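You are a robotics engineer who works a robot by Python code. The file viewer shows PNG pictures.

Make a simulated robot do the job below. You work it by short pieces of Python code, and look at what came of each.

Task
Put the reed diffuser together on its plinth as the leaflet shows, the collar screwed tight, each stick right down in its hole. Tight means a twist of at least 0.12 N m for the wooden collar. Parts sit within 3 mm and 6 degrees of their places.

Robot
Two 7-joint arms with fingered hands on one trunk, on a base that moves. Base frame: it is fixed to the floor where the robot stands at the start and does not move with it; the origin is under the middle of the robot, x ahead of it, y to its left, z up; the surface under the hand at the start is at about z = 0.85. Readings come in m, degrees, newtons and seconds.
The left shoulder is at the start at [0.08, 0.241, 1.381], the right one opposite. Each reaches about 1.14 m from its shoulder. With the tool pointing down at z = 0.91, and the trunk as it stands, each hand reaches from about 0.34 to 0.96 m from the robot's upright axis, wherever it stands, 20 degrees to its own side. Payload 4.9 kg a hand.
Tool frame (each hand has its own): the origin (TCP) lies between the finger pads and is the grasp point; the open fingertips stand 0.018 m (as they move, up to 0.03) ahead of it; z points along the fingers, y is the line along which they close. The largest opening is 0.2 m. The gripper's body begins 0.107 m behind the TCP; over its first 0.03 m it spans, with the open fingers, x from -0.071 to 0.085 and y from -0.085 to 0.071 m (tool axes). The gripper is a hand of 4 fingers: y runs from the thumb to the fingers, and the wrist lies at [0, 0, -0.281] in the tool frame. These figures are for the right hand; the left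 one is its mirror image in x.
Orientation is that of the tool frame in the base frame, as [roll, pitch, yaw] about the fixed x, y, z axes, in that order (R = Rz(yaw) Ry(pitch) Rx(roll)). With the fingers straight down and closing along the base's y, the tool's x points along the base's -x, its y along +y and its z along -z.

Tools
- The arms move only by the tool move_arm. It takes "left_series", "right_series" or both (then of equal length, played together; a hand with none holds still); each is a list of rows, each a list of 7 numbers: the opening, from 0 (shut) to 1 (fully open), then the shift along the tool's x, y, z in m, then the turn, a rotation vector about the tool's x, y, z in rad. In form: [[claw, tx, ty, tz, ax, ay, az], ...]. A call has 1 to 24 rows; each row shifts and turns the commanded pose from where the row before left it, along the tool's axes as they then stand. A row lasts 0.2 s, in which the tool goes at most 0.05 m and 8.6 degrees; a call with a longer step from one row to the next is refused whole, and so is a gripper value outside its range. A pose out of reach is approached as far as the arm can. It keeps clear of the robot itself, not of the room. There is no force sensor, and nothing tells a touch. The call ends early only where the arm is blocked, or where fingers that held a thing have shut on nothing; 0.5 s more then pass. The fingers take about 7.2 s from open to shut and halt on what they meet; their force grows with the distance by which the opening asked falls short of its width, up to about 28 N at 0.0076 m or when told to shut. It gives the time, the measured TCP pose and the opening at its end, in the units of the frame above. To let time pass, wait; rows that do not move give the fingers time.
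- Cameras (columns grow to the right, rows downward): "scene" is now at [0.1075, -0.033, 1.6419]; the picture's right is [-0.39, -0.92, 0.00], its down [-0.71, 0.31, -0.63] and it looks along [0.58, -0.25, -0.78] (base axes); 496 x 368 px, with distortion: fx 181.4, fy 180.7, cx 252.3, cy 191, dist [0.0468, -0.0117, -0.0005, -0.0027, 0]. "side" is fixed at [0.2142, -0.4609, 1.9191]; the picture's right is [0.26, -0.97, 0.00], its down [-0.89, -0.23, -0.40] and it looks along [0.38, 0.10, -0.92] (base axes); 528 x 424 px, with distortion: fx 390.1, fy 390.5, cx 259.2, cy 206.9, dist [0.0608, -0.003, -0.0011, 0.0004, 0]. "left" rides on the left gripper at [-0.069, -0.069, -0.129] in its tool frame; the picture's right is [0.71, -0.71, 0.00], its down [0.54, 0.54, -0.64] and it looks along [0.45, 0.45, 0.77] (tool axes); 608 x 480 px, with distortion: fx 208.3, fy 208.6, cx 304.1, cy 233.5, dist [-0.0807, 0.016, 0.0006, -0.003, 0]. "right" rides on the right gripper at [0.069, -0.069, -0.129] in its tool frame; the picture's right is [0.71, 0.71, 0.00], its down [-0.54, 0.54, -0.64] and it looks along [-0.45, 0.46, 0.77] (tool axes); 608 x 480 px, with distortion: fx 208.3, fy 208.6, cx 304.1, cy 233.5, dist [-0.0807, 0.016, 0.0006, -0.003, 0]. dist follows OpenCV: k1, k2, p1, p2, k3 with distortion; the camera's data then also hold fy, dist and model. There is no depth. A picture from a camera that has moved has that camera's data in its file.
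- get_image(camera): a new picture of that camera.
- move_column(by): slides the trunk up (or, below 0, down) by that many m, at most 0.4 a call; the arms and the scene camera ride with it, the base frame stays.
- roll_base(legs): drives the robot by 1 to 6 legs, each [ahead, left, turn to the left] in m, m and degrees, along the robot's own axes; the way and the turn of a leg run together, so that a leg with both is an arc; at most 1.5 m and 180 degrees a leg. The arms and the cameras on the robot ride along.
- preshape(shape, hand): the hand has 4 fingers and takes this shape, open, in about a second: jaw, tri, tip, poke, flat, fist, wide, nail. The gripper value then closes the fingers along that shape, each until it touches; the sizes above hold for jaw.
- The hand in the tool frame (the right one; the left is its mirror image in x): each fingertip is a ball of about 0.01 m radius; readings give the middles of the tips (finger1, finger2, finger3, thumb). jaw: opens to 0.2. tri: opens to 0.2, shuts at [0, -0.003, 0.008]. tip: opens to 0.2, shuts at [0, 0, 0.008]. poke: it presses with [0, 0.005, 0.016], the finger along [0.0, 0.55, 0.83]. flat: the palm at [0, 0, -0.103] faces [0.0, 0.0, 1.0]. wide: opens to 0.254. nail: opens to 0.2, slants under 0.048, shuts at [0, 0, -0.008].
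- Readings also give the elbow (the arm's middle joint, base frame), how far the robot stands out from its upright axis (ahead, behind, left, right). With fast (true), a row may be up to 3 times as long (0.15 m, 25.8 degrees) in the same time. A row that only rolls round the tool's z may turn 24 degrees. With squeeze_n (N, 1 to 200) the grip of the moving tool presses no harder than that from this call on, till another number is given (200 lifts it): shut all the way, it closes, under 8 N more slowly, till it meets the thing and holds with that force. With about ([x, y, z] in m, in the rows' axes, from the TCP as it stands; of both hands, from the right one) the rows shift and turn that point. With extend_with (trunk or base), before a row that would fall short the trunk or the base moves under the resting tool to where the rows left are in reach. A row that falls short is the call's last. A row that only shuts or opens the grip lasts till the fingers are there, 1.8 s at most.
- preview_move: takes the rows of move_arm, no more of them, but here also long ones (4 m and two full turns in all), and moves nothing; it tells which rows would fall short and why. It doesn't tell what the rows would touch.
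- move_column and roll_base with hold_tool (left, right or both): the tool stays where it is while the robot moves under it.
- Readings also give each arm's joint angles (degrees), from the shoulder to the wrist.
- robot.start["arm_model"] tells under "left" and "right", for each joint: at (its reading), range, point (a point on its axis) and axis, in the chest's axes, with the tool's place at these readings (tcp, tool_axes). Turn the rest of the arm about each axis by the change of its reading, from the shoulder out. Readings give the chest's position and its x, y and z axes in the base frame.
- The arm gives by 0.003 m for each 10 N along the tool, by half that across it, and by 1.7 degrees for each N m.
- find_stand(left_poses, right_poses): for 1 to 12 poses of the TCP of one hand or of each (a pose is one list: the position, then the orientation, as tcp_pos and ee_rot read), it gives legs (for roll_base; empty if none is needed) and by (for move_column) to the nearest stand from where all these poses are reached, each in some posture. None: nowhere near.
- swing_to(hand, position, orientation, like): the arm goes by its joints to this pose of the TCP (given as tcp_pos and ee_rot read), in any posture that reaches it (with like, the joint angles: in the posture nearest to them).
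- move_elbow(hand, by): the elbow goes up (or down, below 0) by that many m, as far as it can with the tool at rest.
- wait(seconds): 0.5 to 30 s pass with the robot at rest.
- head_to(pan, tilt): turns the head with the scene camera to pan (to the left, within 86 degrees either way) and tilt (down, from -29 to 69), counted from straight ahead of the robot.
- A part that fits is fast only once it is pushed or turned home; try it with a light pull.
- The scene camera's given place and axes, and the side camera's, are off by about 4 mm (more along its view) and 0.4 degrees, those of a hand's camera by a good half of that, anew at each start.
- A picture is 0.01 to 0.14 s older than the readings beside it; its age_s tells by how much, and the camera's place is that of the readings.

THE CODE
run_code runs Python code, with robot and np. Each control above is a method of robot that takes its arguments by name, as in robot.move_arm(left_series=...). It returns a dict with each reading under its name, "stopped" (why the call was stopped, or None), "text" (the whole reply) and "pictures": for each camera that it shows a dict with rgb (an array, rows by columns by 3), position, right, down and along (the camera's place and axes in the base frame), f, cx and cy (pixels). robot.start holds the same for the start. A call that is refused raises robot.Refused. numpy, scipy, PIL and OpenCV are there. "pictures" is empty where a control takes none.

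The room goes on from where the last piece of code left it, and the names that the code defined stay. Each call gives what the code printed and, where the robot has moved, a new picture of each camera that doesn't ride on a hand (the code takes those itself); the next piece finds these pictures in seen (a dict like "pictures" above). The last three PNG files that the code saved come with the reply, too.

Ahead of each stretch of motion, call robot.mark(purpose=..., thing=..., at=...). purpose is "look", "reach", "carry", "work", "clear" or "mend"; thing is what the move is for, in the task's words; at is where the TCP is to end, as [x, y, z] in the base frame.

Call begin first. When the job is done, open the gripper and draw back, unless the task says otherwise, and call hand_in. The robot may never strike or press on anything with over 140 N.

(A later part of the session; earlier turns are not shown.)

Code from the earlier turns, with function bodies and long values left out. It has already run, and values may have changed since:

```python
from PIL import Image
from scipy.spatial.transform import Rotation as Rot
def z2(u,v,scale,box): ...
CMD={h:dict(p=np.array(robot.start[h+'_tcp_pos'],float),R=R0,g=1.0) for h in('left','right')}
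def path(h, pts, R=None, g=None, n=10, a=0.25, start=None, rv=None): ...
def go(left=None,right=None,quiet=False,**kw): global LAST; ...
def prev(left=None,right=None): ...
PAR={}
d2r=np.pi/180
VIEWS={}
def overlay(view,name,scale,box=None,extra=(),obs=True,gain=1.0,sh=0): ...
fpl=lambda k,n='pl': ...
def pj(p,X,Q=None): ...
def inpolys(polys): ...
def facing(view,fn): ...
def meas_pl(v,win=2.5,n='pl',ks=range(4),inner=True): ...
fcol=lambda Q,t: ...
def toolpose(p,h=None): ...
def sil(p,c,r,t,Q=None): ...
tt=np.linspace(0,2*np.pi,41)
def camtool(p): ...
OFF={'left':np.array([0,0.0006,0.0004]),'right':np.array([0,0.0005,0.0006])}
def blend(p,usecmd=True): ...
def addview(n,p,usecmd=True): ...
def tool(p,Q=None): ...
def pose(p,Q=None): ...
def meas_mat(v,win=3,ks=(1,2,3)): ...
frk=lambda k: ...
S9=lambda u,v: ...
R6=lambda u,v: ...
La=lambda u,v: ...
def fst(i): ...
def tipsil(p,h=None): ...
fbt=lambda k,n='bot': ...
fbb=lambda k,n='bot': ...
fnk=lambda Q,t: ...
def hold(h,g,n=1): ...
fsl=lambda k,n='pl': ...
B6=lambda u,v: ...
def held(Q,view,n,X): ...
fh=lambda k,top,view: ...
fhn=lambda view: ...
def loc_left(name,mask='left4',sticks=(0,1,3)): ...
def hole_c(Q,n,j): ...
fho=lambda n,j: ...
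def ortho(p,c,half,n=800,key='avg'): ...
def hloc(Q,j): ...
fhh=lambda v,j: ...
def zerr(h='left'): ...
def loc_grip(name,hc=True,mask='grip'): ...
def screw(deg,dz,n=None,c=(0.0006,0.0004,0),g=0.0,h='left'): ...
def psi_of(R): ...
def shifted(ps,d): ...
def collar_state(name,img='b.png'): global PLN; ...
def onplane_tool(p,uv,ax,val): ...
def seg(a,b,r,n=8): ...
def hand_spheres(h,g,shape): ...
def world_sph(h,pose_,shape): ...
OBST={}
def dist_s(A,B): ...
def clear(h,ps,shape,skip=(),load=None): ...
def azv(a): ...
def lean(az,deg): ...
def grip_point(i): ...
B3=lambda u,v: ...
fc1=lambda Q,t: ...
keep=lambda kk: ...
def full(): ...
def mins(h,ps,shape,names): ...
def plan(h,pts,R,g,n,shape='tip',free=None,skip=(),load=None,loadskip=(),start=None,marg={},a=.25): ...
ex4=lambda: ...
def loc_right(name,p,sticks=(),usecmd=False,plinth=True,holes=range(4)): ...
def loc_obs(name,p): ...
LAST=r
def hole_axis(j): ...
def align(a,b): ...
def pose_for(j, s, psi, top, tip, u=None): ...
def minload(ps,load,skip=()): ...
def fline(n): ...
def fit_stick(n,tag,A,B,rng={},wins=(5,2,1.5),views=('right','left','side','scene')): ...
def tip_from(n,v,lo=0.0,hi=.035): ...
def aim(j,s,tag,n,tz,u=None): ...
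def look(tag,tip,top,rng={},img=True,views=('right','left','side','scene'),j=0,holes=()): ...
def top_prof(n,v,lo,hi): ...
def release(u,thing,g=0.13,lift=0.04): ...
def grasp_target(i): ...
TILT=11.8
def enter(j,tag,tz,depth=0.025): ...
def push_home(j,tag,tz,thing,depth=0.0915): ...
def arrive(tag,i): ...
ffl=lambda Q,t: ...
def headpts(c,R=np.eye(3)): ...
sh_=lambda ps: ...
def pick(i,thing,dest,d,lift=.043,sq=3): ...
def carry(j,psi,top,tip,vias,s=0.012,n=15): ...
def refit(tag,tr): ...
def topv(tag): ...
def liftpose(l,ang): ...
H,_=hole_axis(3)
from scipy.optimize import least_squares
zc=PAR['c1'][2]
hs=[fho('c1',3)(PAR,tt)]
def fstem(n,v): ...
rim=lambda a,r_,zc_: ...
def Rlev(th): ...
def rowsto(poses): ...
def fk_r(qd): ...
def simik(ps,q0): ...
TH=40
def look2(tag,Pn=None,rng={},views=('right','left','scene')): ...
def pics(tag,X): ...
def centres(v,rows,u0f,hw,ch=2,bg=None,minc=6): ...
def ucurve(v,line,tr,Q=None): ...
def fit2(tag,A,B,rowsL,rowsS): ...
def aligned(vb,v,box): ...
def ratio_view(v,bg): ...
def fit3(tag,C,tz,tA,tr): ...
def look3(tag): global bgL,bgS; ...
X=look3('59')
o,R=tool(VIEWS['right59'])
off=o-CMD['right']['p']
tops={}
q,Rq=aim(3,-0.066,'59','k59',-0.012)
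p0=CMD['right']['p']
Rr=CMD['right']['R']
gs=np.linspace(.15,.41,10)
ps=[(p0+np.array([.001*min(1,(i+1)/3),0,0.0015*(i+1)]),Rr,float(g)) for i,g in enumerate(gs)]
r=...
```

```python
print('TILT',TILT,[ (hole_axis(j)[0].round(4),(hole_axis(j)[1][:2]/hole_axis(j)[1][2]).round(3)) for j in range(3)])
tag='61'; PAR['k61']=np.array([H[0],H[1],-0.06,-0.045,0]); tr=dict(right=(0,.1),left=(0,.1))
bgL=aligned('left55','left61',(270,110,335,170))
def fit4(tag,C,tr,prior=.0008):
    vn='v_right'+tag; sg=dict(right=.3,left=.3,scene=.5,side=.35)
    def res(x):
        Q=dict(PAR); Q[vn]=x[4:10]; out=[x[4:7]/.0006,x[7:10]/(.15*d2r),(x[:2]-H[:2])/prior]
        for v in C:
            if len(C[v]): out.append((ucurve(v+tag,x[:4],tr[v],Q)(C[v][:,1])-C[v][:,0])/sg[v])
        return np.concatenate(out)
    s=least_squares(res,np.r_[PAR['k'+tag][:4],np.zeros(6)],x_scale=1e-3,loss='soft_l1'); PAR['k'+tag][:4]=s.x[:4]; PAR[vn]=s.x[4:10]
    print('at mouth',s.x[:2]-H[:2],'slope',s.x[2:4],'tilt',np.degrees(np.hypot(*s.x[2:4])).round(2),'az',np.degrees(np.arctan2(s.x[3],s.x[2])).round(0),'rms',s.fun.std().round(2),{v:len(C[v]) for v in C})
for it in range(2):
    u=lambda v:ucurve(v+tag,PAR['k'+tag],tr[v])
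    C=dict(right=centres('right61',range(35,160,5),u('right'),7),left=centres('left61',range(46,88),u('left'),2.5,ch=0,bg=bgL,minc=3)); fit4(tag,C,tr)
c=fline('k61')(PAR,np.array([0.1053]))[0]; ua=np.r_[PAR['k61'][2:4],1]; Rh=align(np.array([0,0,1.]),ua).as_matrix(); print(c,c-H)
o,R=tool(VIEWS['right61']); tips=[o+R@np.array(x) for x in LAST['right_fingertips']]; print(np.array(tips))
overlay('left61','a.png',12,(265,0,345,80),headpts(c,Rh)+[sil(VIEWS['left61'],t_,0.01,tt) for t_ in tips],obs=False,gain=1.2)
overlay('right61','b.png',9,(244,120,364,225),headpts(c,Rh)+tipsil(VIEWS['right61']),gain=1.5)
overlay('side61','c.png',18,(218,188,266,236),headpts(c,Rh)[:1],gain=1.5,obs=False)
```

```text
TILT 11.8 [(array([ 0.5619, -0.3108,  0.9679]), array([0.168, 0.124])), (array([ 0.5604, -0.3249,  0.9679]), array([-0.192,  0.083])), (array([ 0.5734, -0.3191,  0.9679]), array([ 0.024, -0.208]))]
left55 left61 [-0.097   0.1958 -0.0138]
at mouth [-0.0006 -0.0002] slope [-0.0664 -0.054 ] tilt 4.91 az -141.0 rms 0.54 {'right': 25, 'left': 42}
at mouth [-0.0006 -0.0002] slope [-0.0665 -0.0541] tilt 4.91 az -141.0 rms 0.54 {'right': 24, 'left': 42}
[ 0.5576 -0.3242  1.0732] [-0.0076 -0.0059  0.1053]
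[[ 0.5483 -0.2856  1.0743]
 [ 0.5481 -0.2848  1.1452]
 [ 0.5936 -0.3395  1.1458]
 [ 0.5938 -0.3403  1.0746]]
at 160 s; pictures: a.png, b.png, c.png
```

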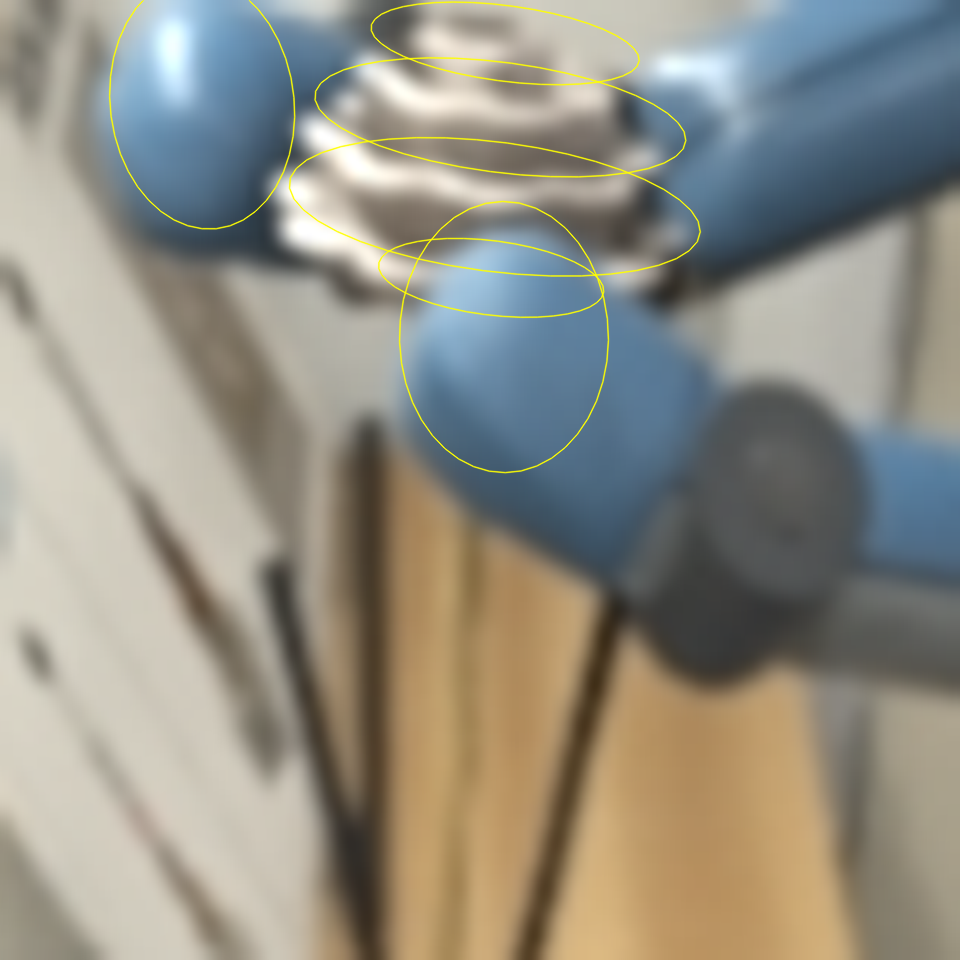

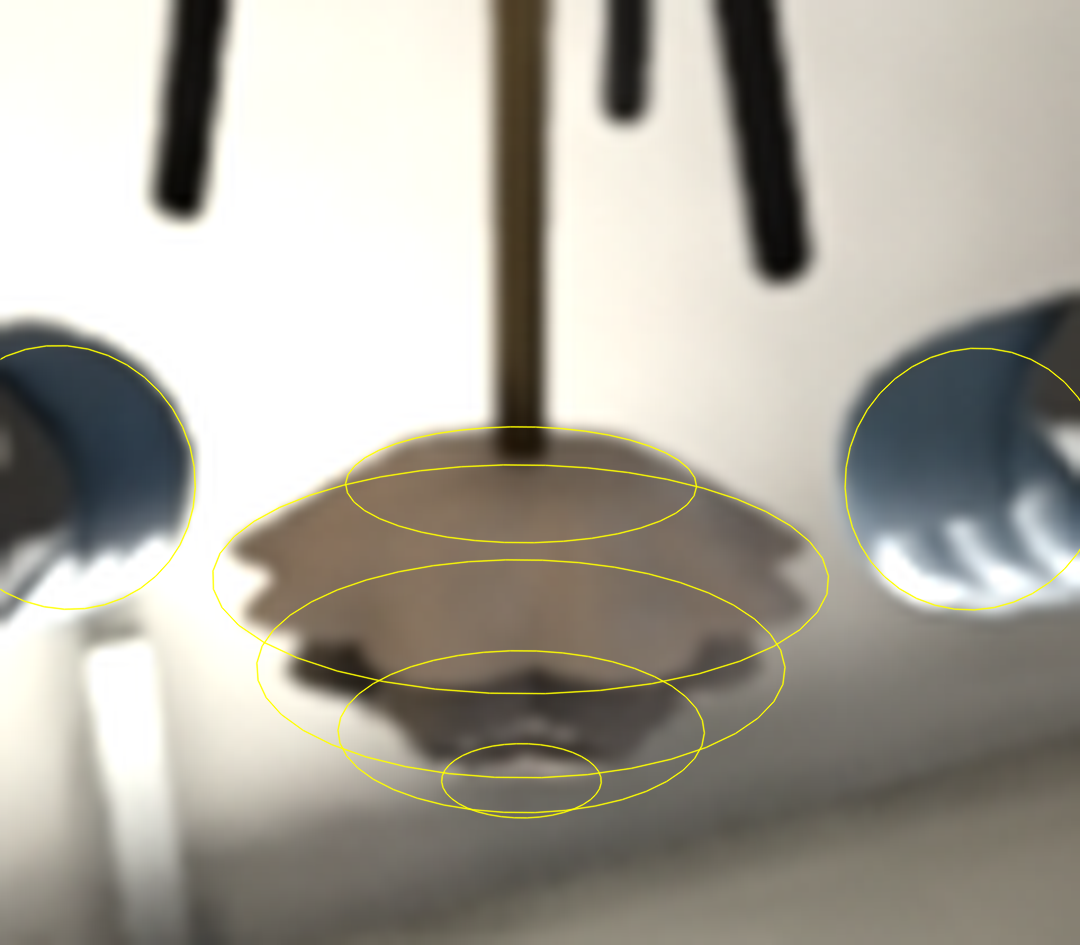

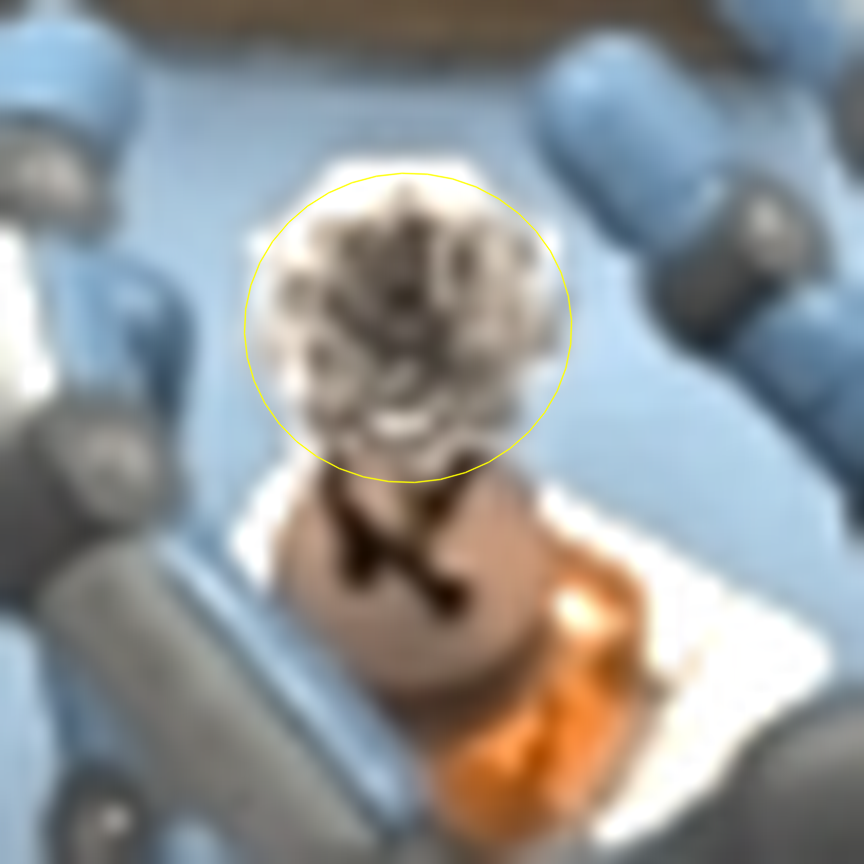

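```python
o,R=tool(VIEWS['right61']); off=np.array([-0.0003,0.0027,0.0019]); OFF['right']=off; zd=azv(TH); Rr=CMD['right']['R']
hc=c+[0,0,.003]; OBST['flower']=np.array([np.r_[hc+.0105*azv(a_),.009] for a_ in range(0,360,15)])
def P_(back,z): return np.r_[(H-zd*back)[:2],z]-off
spec=[(.004,1.1102,.41),(.012,1.1102,.41),(.022,1.1098,.39),(.031,1.1085,.362),(.038,1.1065,.334),(.043,1.1045,.306),(.046,1.1025,.278),(.047,1.1005,.25),(.047,1.0988,.222),(.046,1.0975,.194),(.0445,1.0965,.169),(.0425,1.096,.169)]
ps=[(P_(b_,z_),Rr,g_) for b_,z_,g_ in spec]; clear('right',sh_(ps),'jaw')
ps2=[(P_(b_,1.096),Rr,.169) for b_ in(.040,.0375,.035,.033,.0312,.030)]; clear('right',sh_(ps2),'jaw'); r=prev(right=ps+ps2)
ok='every row' in r['text'] and min(mins('right',sh_(ps+ps2),'jaw',['r0','r1','r2']).values())>0.005; print(ok)
if ok:
    robot.mark(purpose="mend",thing="flower stick",at=list(map(float,ps2[-1][0]+off)))
    r=go(right=ps+ps2)
def look4(tag,guess=(0,0),rowsR=range(35,160,5)):
    global bgL
    look2(tag); PAR['k'+tag]=np.array([H[0],H[1],*guess,0]); tr=dict(right=(0,.1),left=(0,.1)); bgL=aligned('left55','left'+tag,(270,110,335,170))
    for it in range(3):
        u=lambda v:ucurve(v+tag,PAR['k'+tag],tr[v])
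        C=dict(right=centres('right'+tag,rowsR,u('right'),7-it),left=centres('left'+tag,range(44,88),u('left'),3.5-it*.5,ch=0,bg=bgL,minc=3)); fit4(tag,C,tr)
    c=fline('k'+tag)(PAR,np.array([0.1053]))[0]; Rh=align(np.array([0,0,1.]),np.r_[PAR['k'+tag][2:4],1]).as_matrix(); print('head',c-H,'foot',fline('k'+tag)(PAR,np.array([-.085]))[0]-H)
    dots=[x[None] for x in fline('k'+tag)(PAR,np.linspace(0,.09,7))]
    overlay('left'+tag,'a.png',9,(255,0,355,115),headpts(c,Rh)[:1]+dots,obs=False,gain=1.2)
    overlay('right'+tag,'b.png',4,(184,0,424,260),headpts(c,Rh)[:1]+dots,gain=1.3)
    overlay('side'+tag,'c.png',18,(218,188,266,236),headpts(c,Rh)[:1],gain=1.5,obs=False)
    return c
if ok: c=look4('62',rowsR=range(70,165,4))
```

```text
right  {'leaflet': (160.0, 0), 'shelf': (294.3, 0), 'bottle': (86.6, 0), 'lefthand': (190.9, 0), 'rack': (195.3, 0), 'r0': (26.5, 0), 'r1': (15.4, 0), 'r2': (15.5, 0), 'flower': (-0.3, 11)}
right  {'leaflet': (175.7, 5), 'shelf': (330.2, 5), 'bottle': (90.1, 5), 'lefthand': (217.1, 5), 'rack': (215.4, 5), 'r0': (38.4, 5), 'r1': (18.5, 5), 'r2': (13.6, 5), 'flower': (-8.8, 5)}
every row is in reach
right fingertips at the last pose, as now bent (base frame): [[0.526, -0.306, 1.06], [0.526, -0.305, 1.131], [0.571, -0.359, 1.131], [0.572, -0.361, 1.06]]
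True
t 163.5 stopped None
right pos [0.542, -0.3374, 1.0971] rot [90.5, 45.6, 130.4] gap 0.0343 | err mm [-0.6  2.8  3. ] deg [-0.    0.24  0.04]
  joints [89.1, -8.2, -37.0, 126.3, 86.9, -94.7, -106.0] elbow [0.1054, -0.2085, 0.9329] tips [[0.0268, 0.0001, 0.0083], [-0.0003, 0.026, 0.0079], [-0.028, -0.0005, 0.0079], [0.0, -0.0266, 0.007]]
tool-cmd [-0.0006  0.0036  0.002 ] pred [-0.0222 -0.0186  0.1273] [-0.0221 -0.0185 -0.0654]
left55 left62 [-0.0945  0.2176  0.0265]
at mouth [0.0003 0.0008] slope [ 0.0129 -0.0032] tilt 0.76 az -14.0 rms 1.11 {'right': 21, 'left': 33}
at mouth [-0.      0.0005] slope [0.0326 0.013 ] tilt 2.01 az 22.0 rms 2.3 {'right': 22, 'left': 43}
at mouth [-0.0002  0.0004] slope [0.0352 0.0154] tilt 2.2 az 24.0 rms 2.42 {'right': 24, 'left': 44}
head [0.0035 0.002  0.1053] foot [-0.0031 -0.0009 -0.085 ]
at 164 s; pictures: scene, side, a.png, b.png, c.png
```

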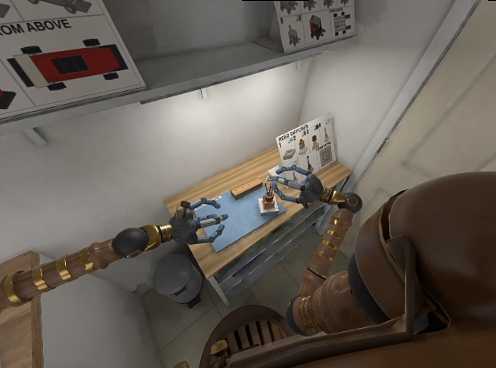

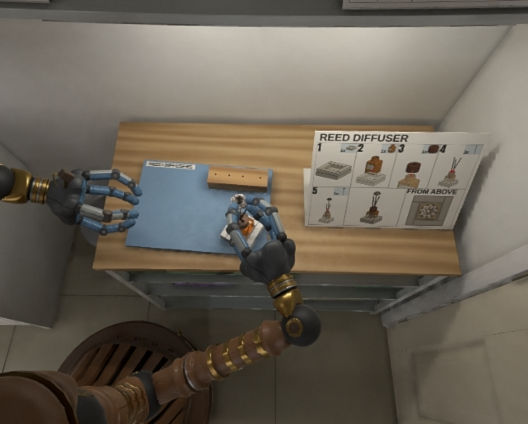

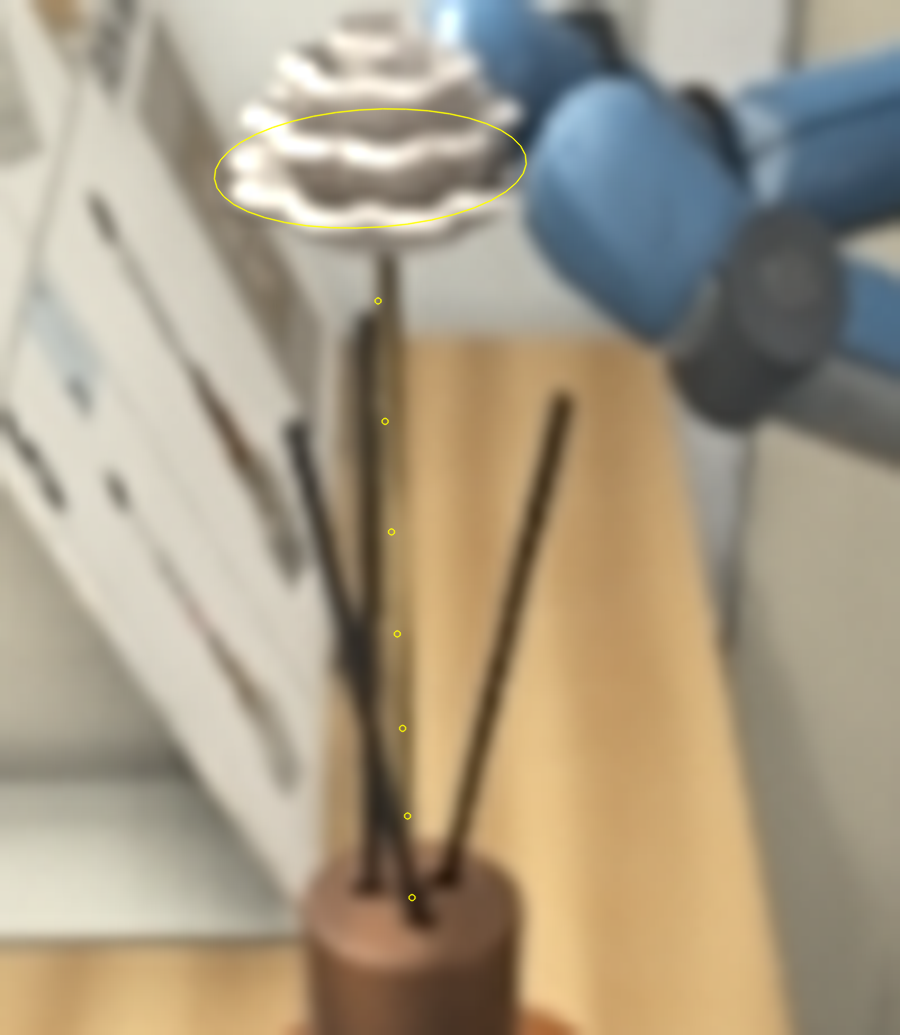

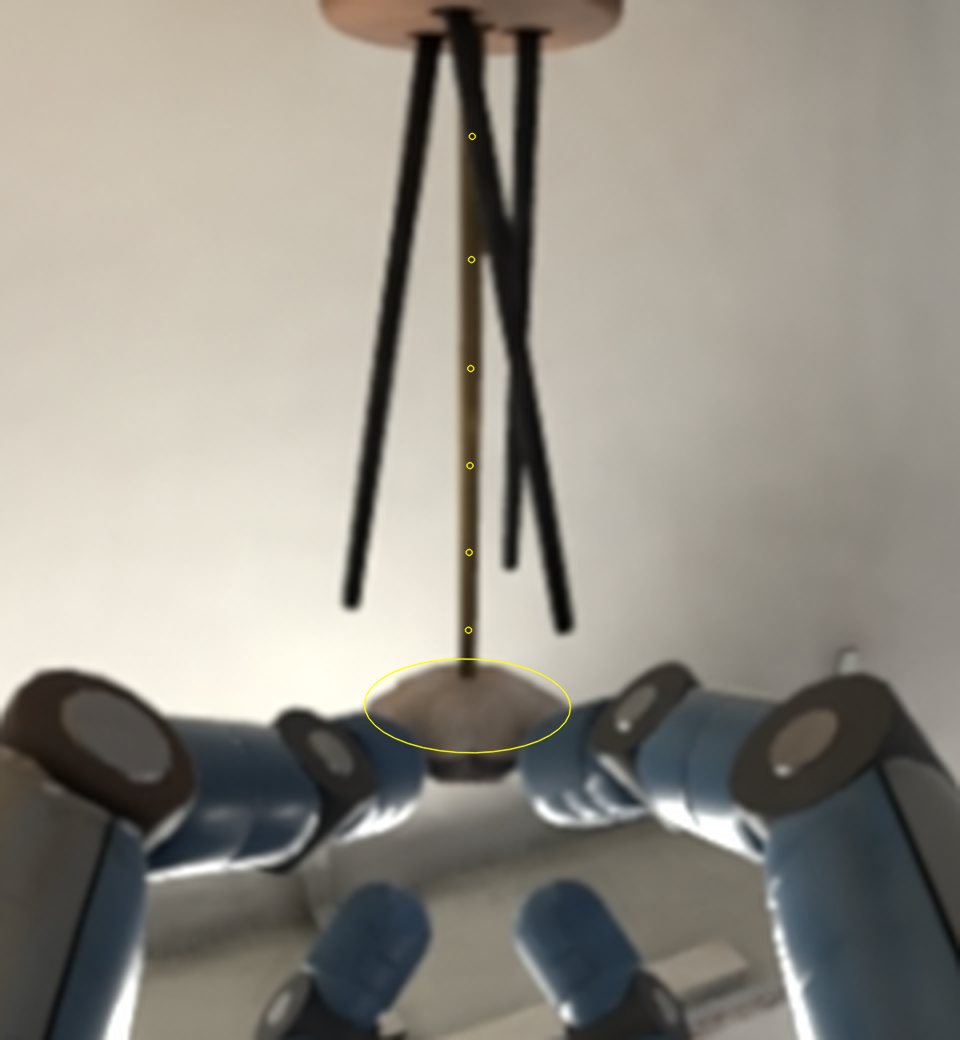

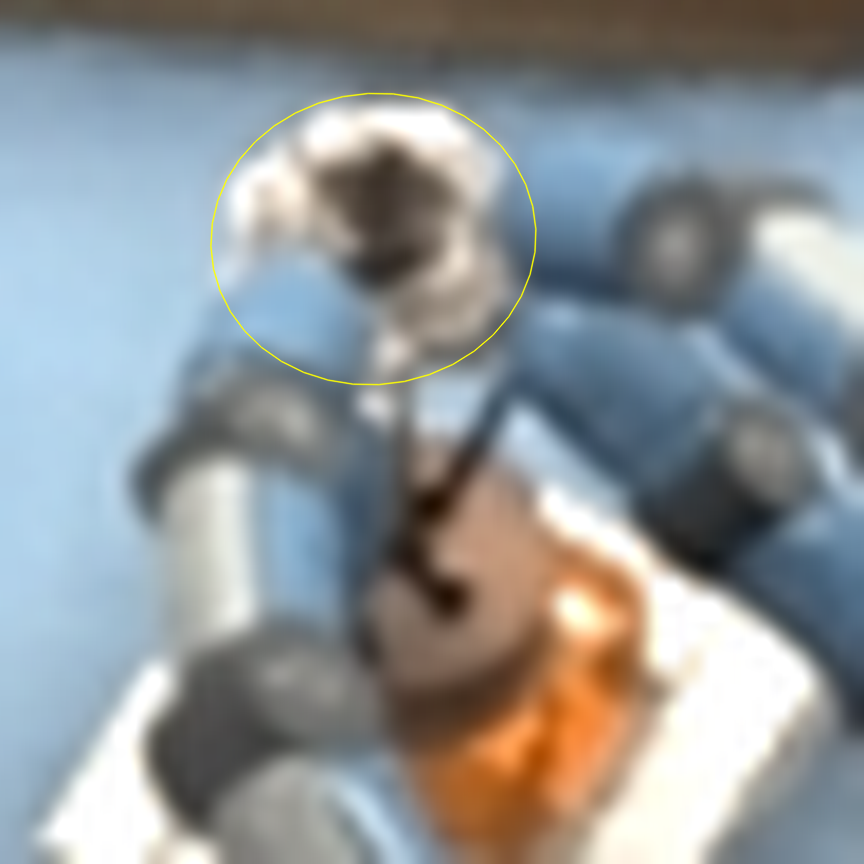

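```python
def refl(tag,rowsR):
    tr=dict(right=(0,.1),left=(0,.1),side=(0,.1)); PAR['k'+tag]=np.array([H[0],H[1],0.017,0.005,0])
    for it in range(2):
        u=lambda v:ucurve(v+tag,PAR['k'+tag],tr[v])
        C=dict(right=centres('right'+tag,rowsR,u('right'),4),left=centres('left'+tag,list(range(29,34))+list(range(72,84)),u('left'),2.2,ch=2,bg=bgL,minc=3)); fit4(tag,C,tr)
    print((C['left'][:,0]-u('left')(C['left'][:,1])).round(2))
    print('head',fline('k'+tag)(PAR,np.array([0.1053]))[0]-H,'foot',fline('k'+tag)(PAR,np.array([-.085]))[0]-H)
refl('62',range(80,165,4))
c=fline('k62')(PAR,np.array([0.1033]))[0]
dots=[x[None] for x in fline('k62')(PAR,np.linspace(0,.09,7))]; bx=(275,0,325,110)
Image.fromarray(np.hstack([overlay('left62',None,10,bx,headpts(c)[:3],obs=False,gain=1.2),overlay(ratio_view('left62',bgL),None,10,bx,dots+hs,obs=False)])).save('a.png')
overlay('right55','b.png',12,(60,60,135,130),[],obs=False,gain=1.1,sh=1.0)
print(robot.start['text'][:900])
```

```text
at mouth [-0.0001  0.0004] slope [0.0204 0.0026] tilt 1.18 az 7.0 rms 0.34 {'right': 22, 'left': 17}
at mouth [-0.0001  0.0005] slope [0.0203 0.0024] tilt 1.17 az 7.0 rms 0.34 {'right': 22, 'left': 17}
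[-0.   -0.   -0.   -0.05 -0.05  0.35  0.3   0.15  0.1   0.05  0.   -0.1  -0.05 -0.1  -0.1  -0.2  -0.25]
head [0.002  0.0007 0.1053] foot [-0.0019  0.0003 -0.085 ]
t: 0.0
left_tcp_pos: [0.4958, 0.043, 1.2062]
left_ee_rot: [179.9, -0.1, -180.0]
left_finger_gap: 0.1998
left_shape: jaw
left_fingertips: [[-0.1099, -0.0005, 0.0081], [0.0002, 0.11, 0.0084], [0.1107, 0.0004, 0.0077], [-0.0004, -0.1099, 0.0081]]
left_joint angles: [36.0, 107.9, -84.8, 125.8, -72.7, 83.7, -0.4]
left_elbow: [0.4475, 0.4571, 1.5202]
right_tcp_pos: [0.5796, -0.5235, 1.1446]
right_ee_rot: [180.0, -0.1, 179.9]
right_finger_gap: 0.1997
right_shape: jaw
right_fingertips: [[0.1097, 0.0, 0.0081], [0.0004, 0.1091, 0.0084], [-0.1086, 0.0003, 0.0085], [-0.0004, -0.1105, 0.0075]]
right_joint angles: [76.3, 72.3, -68.3, 108.4, 78.5, -115.3, -64.0]
right_elbow: [0.2204, -0.6485, 1.2606]
trunk travel left (down, up): [-0.399, 0.441]
robot x, y, heading: [0.0054, -0.0047, -0.0]
stands out: [0.701, 0.3, 0.53, 0.739]
chest position: [0.0047, -0.0023, 1.3809]
chest axes: [[1.0, 0.0, -0.004], [
at 164 s; pictures: a.png, b.png
```

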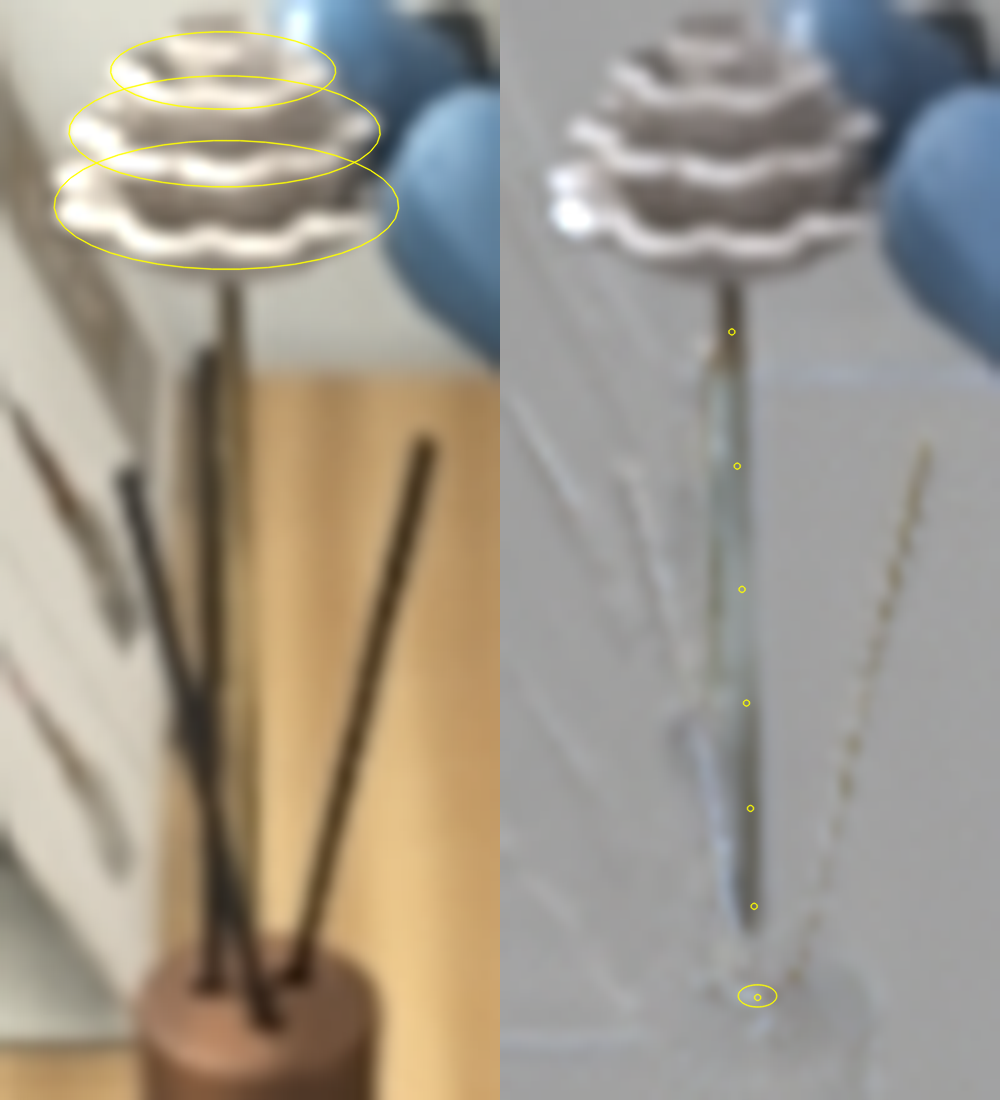

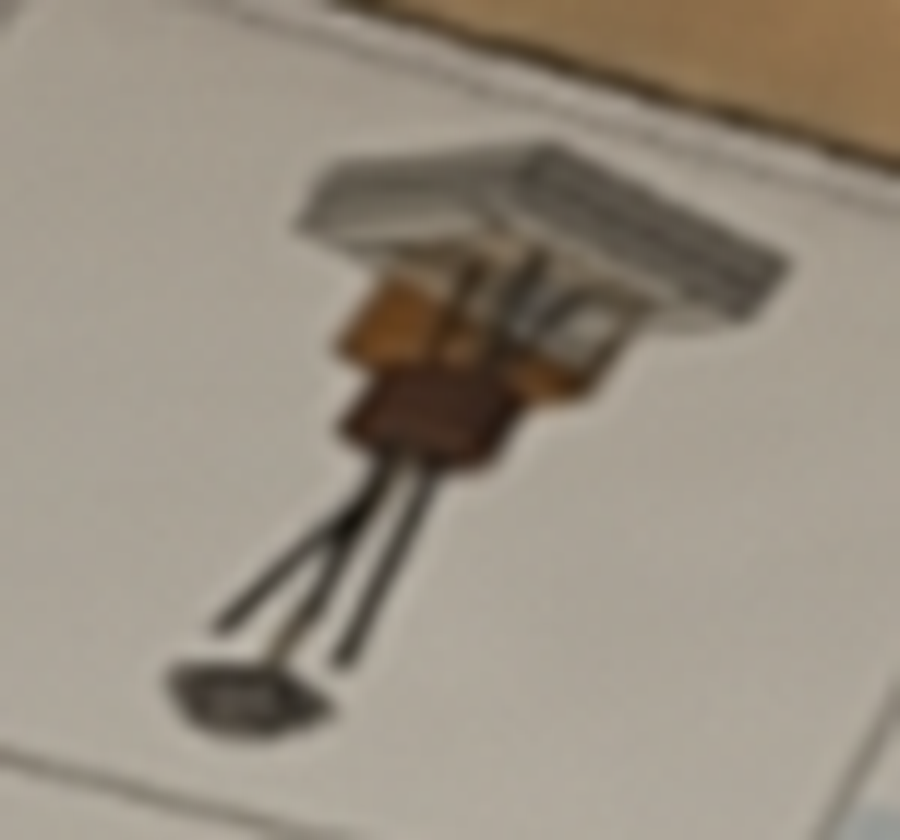

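```python
hc=c+[0,0,.005]; OBST['flower']=np.array([np.r_[hc+.0105*azv(a_),.009] for a_ in range(0,360,15)])
p0=CMD['right']['p']; q=p0-zd*0.10+np.array([0,-.02,0.025])
ps=path('right',[p0-zd*.05+[0,0,.005],q],None,0.46,n=10)
clear('right',sh_(ps),'jaw'); print([round(mins('right',[x],'jaw',['flower'])['flower'],4) for x in sh_(ps)]); r=prev(right=ps)
if 'every row' in r['text'] and min(mins('right',sh_(ps),'jaw',['r0','r1','r2','leaflet','bottle']).values())>0.008:
    robot.mark(purpose="clear",thing="flower stick",at=list(map(float,q+OFF['right'])))
    r=go(right=ps)
    look2('63'); bgL=aligned('left55','left63',(270,110,335,170))
    overlay('left63','a.png',6,(230,0,380,180),[fpl(k_,'pl1')(PAR,np.linspace(0,1,5)) for k_ in range(4)],obs=False,gain=1.2)
    im=overlay('right63',None,5,(204,0,404,240),[],gain=1.3); Image.fromarray(im[::-1,::-1]).save('b.png')
    overlay('side63','c.png',4,(110,120,350,280),[],gain=1.3,obs=False)
```

```text
right  {'leaflet': (175.4, 0), 'shelf': (330.2, 0), 'bottle': (90.3, 0), 'lefthand': (216.4, 0), 'rack': (214.8, 0), 'r0': (40.2, 0), 'r1': (18.6, 0), 'r2': (13.2, 0), 'flower': (2.5, 0)}
[np.float64(0.0025), np.float64(0.0104), np.float64(0.0228), np.float64(0.0361), np.float64(0.0501), np.float64(0.0646), np.float64(0.0796), np.float64(0.0945), np.float64(0.1042), np.float64(0.1077)]
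every row is in reach
right fingertips at the last pose, as now bent (base frame): [[0.46, -0.403, 1.101], [0.461, -0.403, 1.139], [0.485, -0.431, 1.14], [0.484, -0.431, 1.103]]
t 166.0 stopped None
right pos [0.4665, -0.4223, 1.121] rot [90.4, 45.5, 130.4] gap 0.0917 | err mm [0.5 2.2 1.9] deg [0.12 0.25 0.12]
  joints [89.1, -1.2, -23.7, 124.7, 98.2, -103.2, -101.1] elbow [0.096, -0.2677, 0.9301] tips [[0.0568, 0.0004, 0.0085], [0.0004, 0.0556, 0.0077], [-0.057, 0.0004, 0.0084], [-0.0005, -0.0555, 0.0081]]
tool-cmd [0.0002 0.0023 0.0022] pred [-0.0979 -0.1041  0.1525] [-0.0978 -0.1035 -0.0402]
left55 left63 [-0.0849  0.1659 -0.0003]
at 166 s; pictures: scene, side, a.png, b.png, c.png
```

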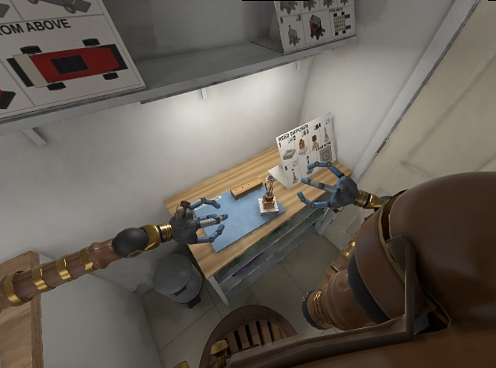

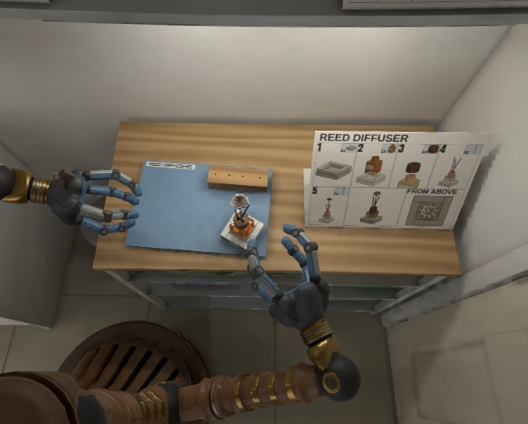

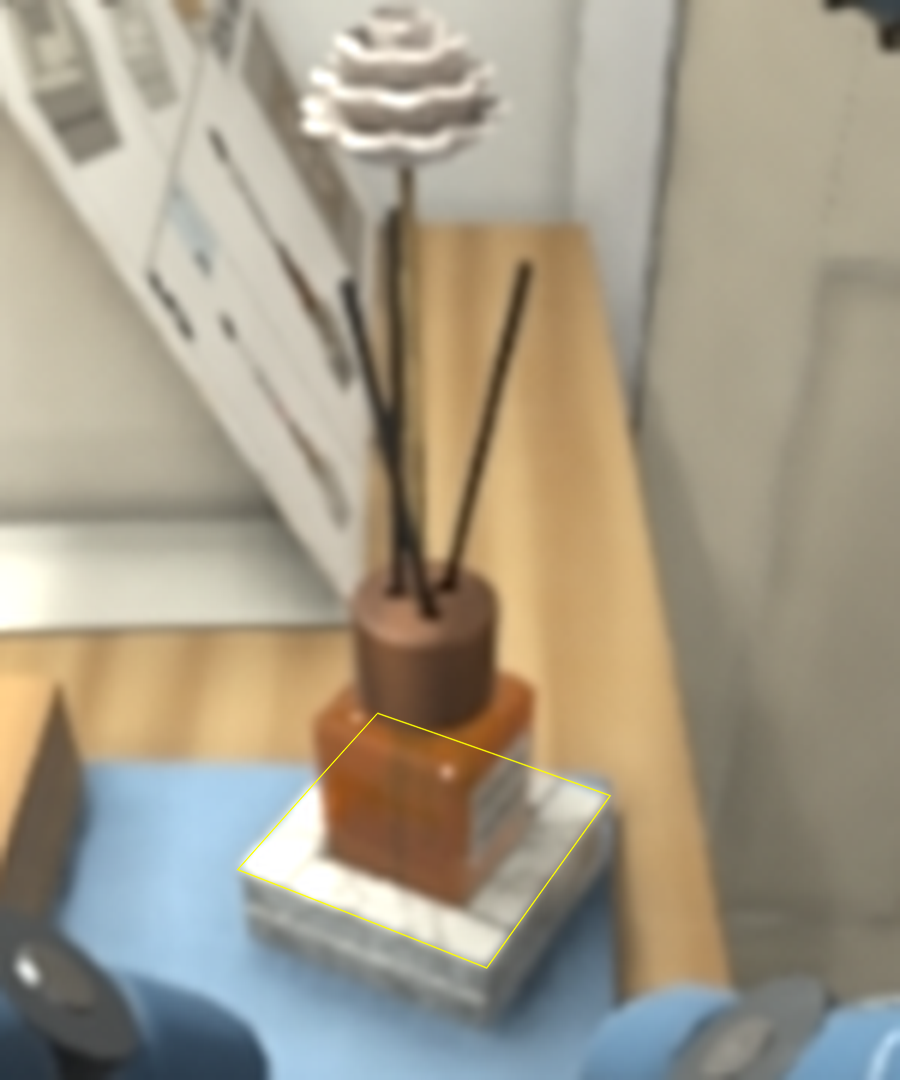

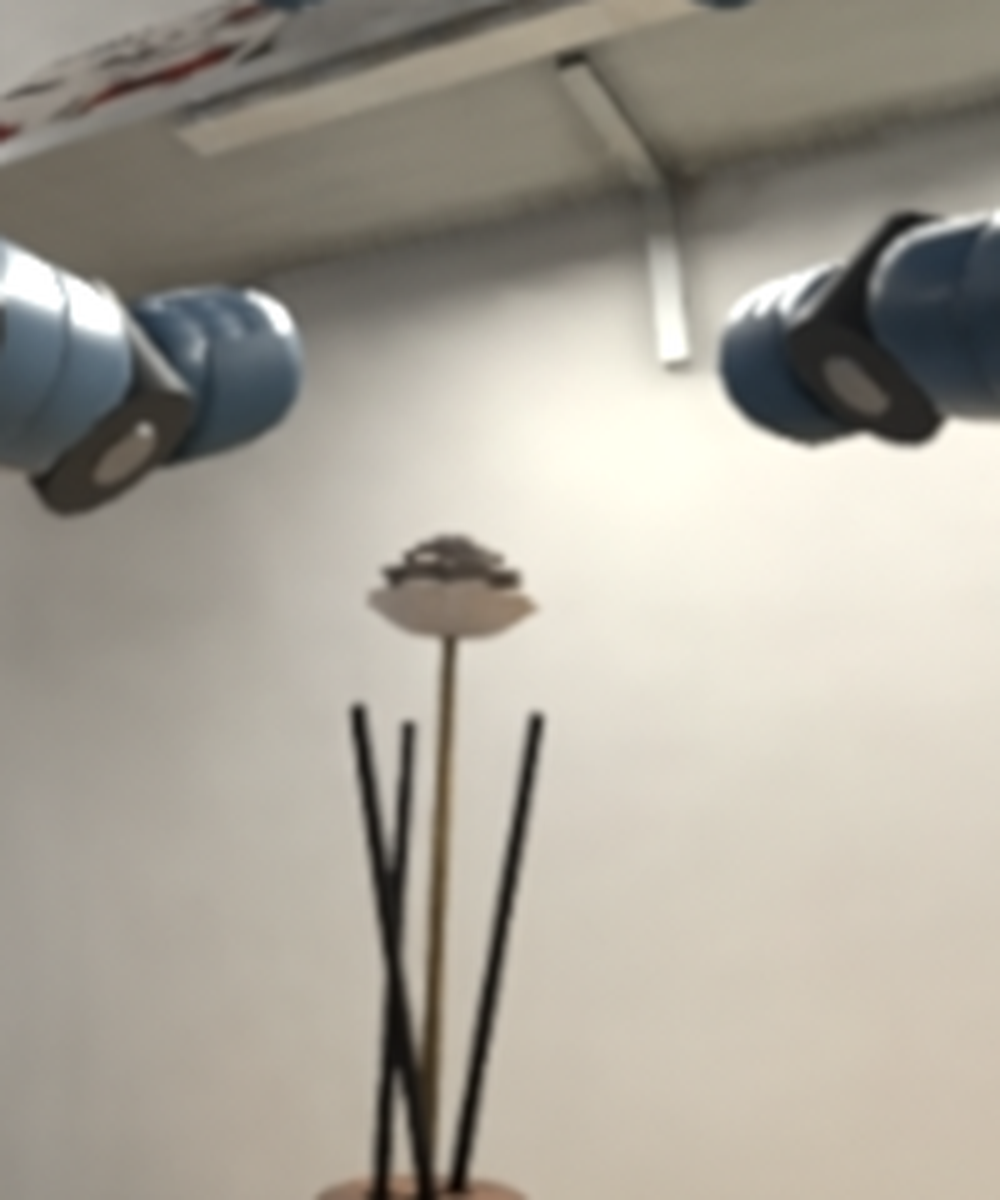

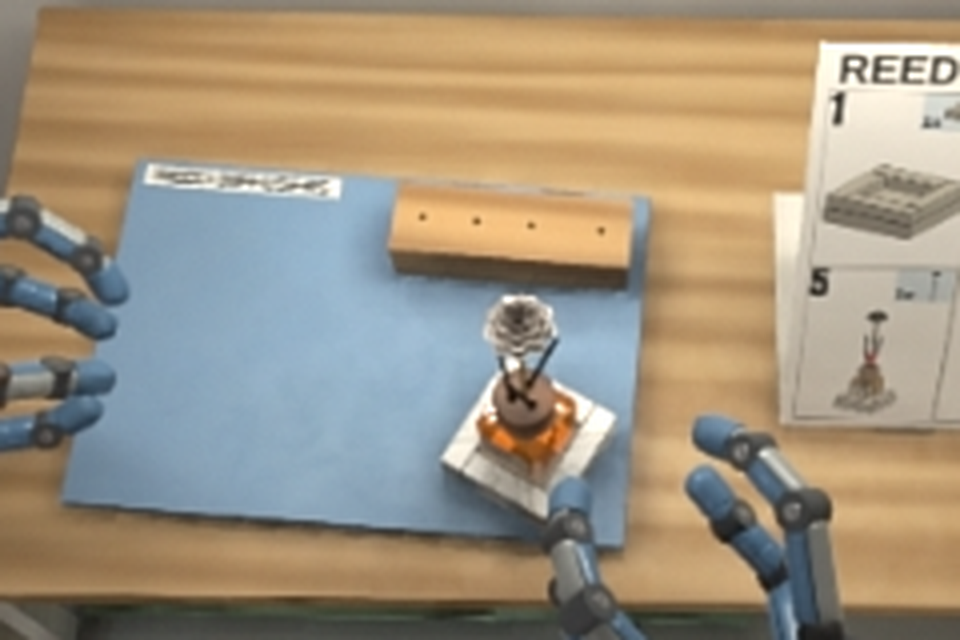

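```python
refl('63',range(40,110,3))
for n,j,uR,uL in(('r0',0,(408,724),(347,281)),('r1',2,(538,715),(393,210)),('r2',1,(357,706),(526,263))):
    a=z2(999-uR[0],1199-uR[1],5,(204,0)); b=z2(*uL,6,(230,0))
    s_=least_squares(lambda Y:np.r_[pj(VIEWS['right63'],Y)[0]-a,pj(VIEWS['left63'],Y)[0]-b],tops[n]); Hh,u=hole_axis(j); d=s_.x-Hh
    print(n,s_.x,'above collar',round(d[2],4),'angle off hole axis',np.degrees(np.arccos(d@u/np.linalg.norm(d))).round(1),s_.fun.round(1))
```

```text
at mouth [-0. -0.] slope [ 0.0262 -0.0061] tilt 1.54 az -13.0 rms 0.22 {'right': 24, 'left': 17}
at mouth [-0. -0.] slope [ 0.0266 -0.0064] tilt 1.57 az -14.0 rms 0.22 {'right': 24, 'left': 17}
[ 0.01  0.01  0.01 -0.04 -0.09  0.15  0.1   0.1   0.05  0.1  -0.   -0.   -0.   -0.05 -0.05 -0.15 -0.15]
head [ 0.0028 -0.0007  0.1053] foot [-0.0023  0.0005 -0.085 ]
r0 [ 0.5761 -0.2974  1.0506] above collar 0.0827 angle off hole axis 2.1 [ 0.6 -1.2 -0.2 -1.3]
r1 [ 0.576  -0.338   1.0503] above collar 0.0824 angle off hole axis 1.3 [ 0.5 -1.4 -0.1 -1.6]
r2 [ 0.5408 -0.317   1.0503] above collar 0.0824 angle off hole axis 2.6 [ 0.6 -1.2 -0.2 -1.5]
at 166 s; pictures: none, as the robot has not moved
```

```python
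_=aligned('left62','left63',(270,110,335,170)); _=aligned('left62','left63',(282,6,308,34))
for v in('left62','left63'): print(centres(v,range(29,34),lambda r_:297.5,2.5,ch=2,minc=3)[:,0].mean())
```

```text
left62 left63 [ 0.0121 -0.0457 -0.026 ]
left62 left63 [ 0.3521  0.5622 -0.016 ]
297.61
297.37
at 166 s; pictures: none, as the robot has not moved
```

Request:
hand_in()

```text
Handed in.
```

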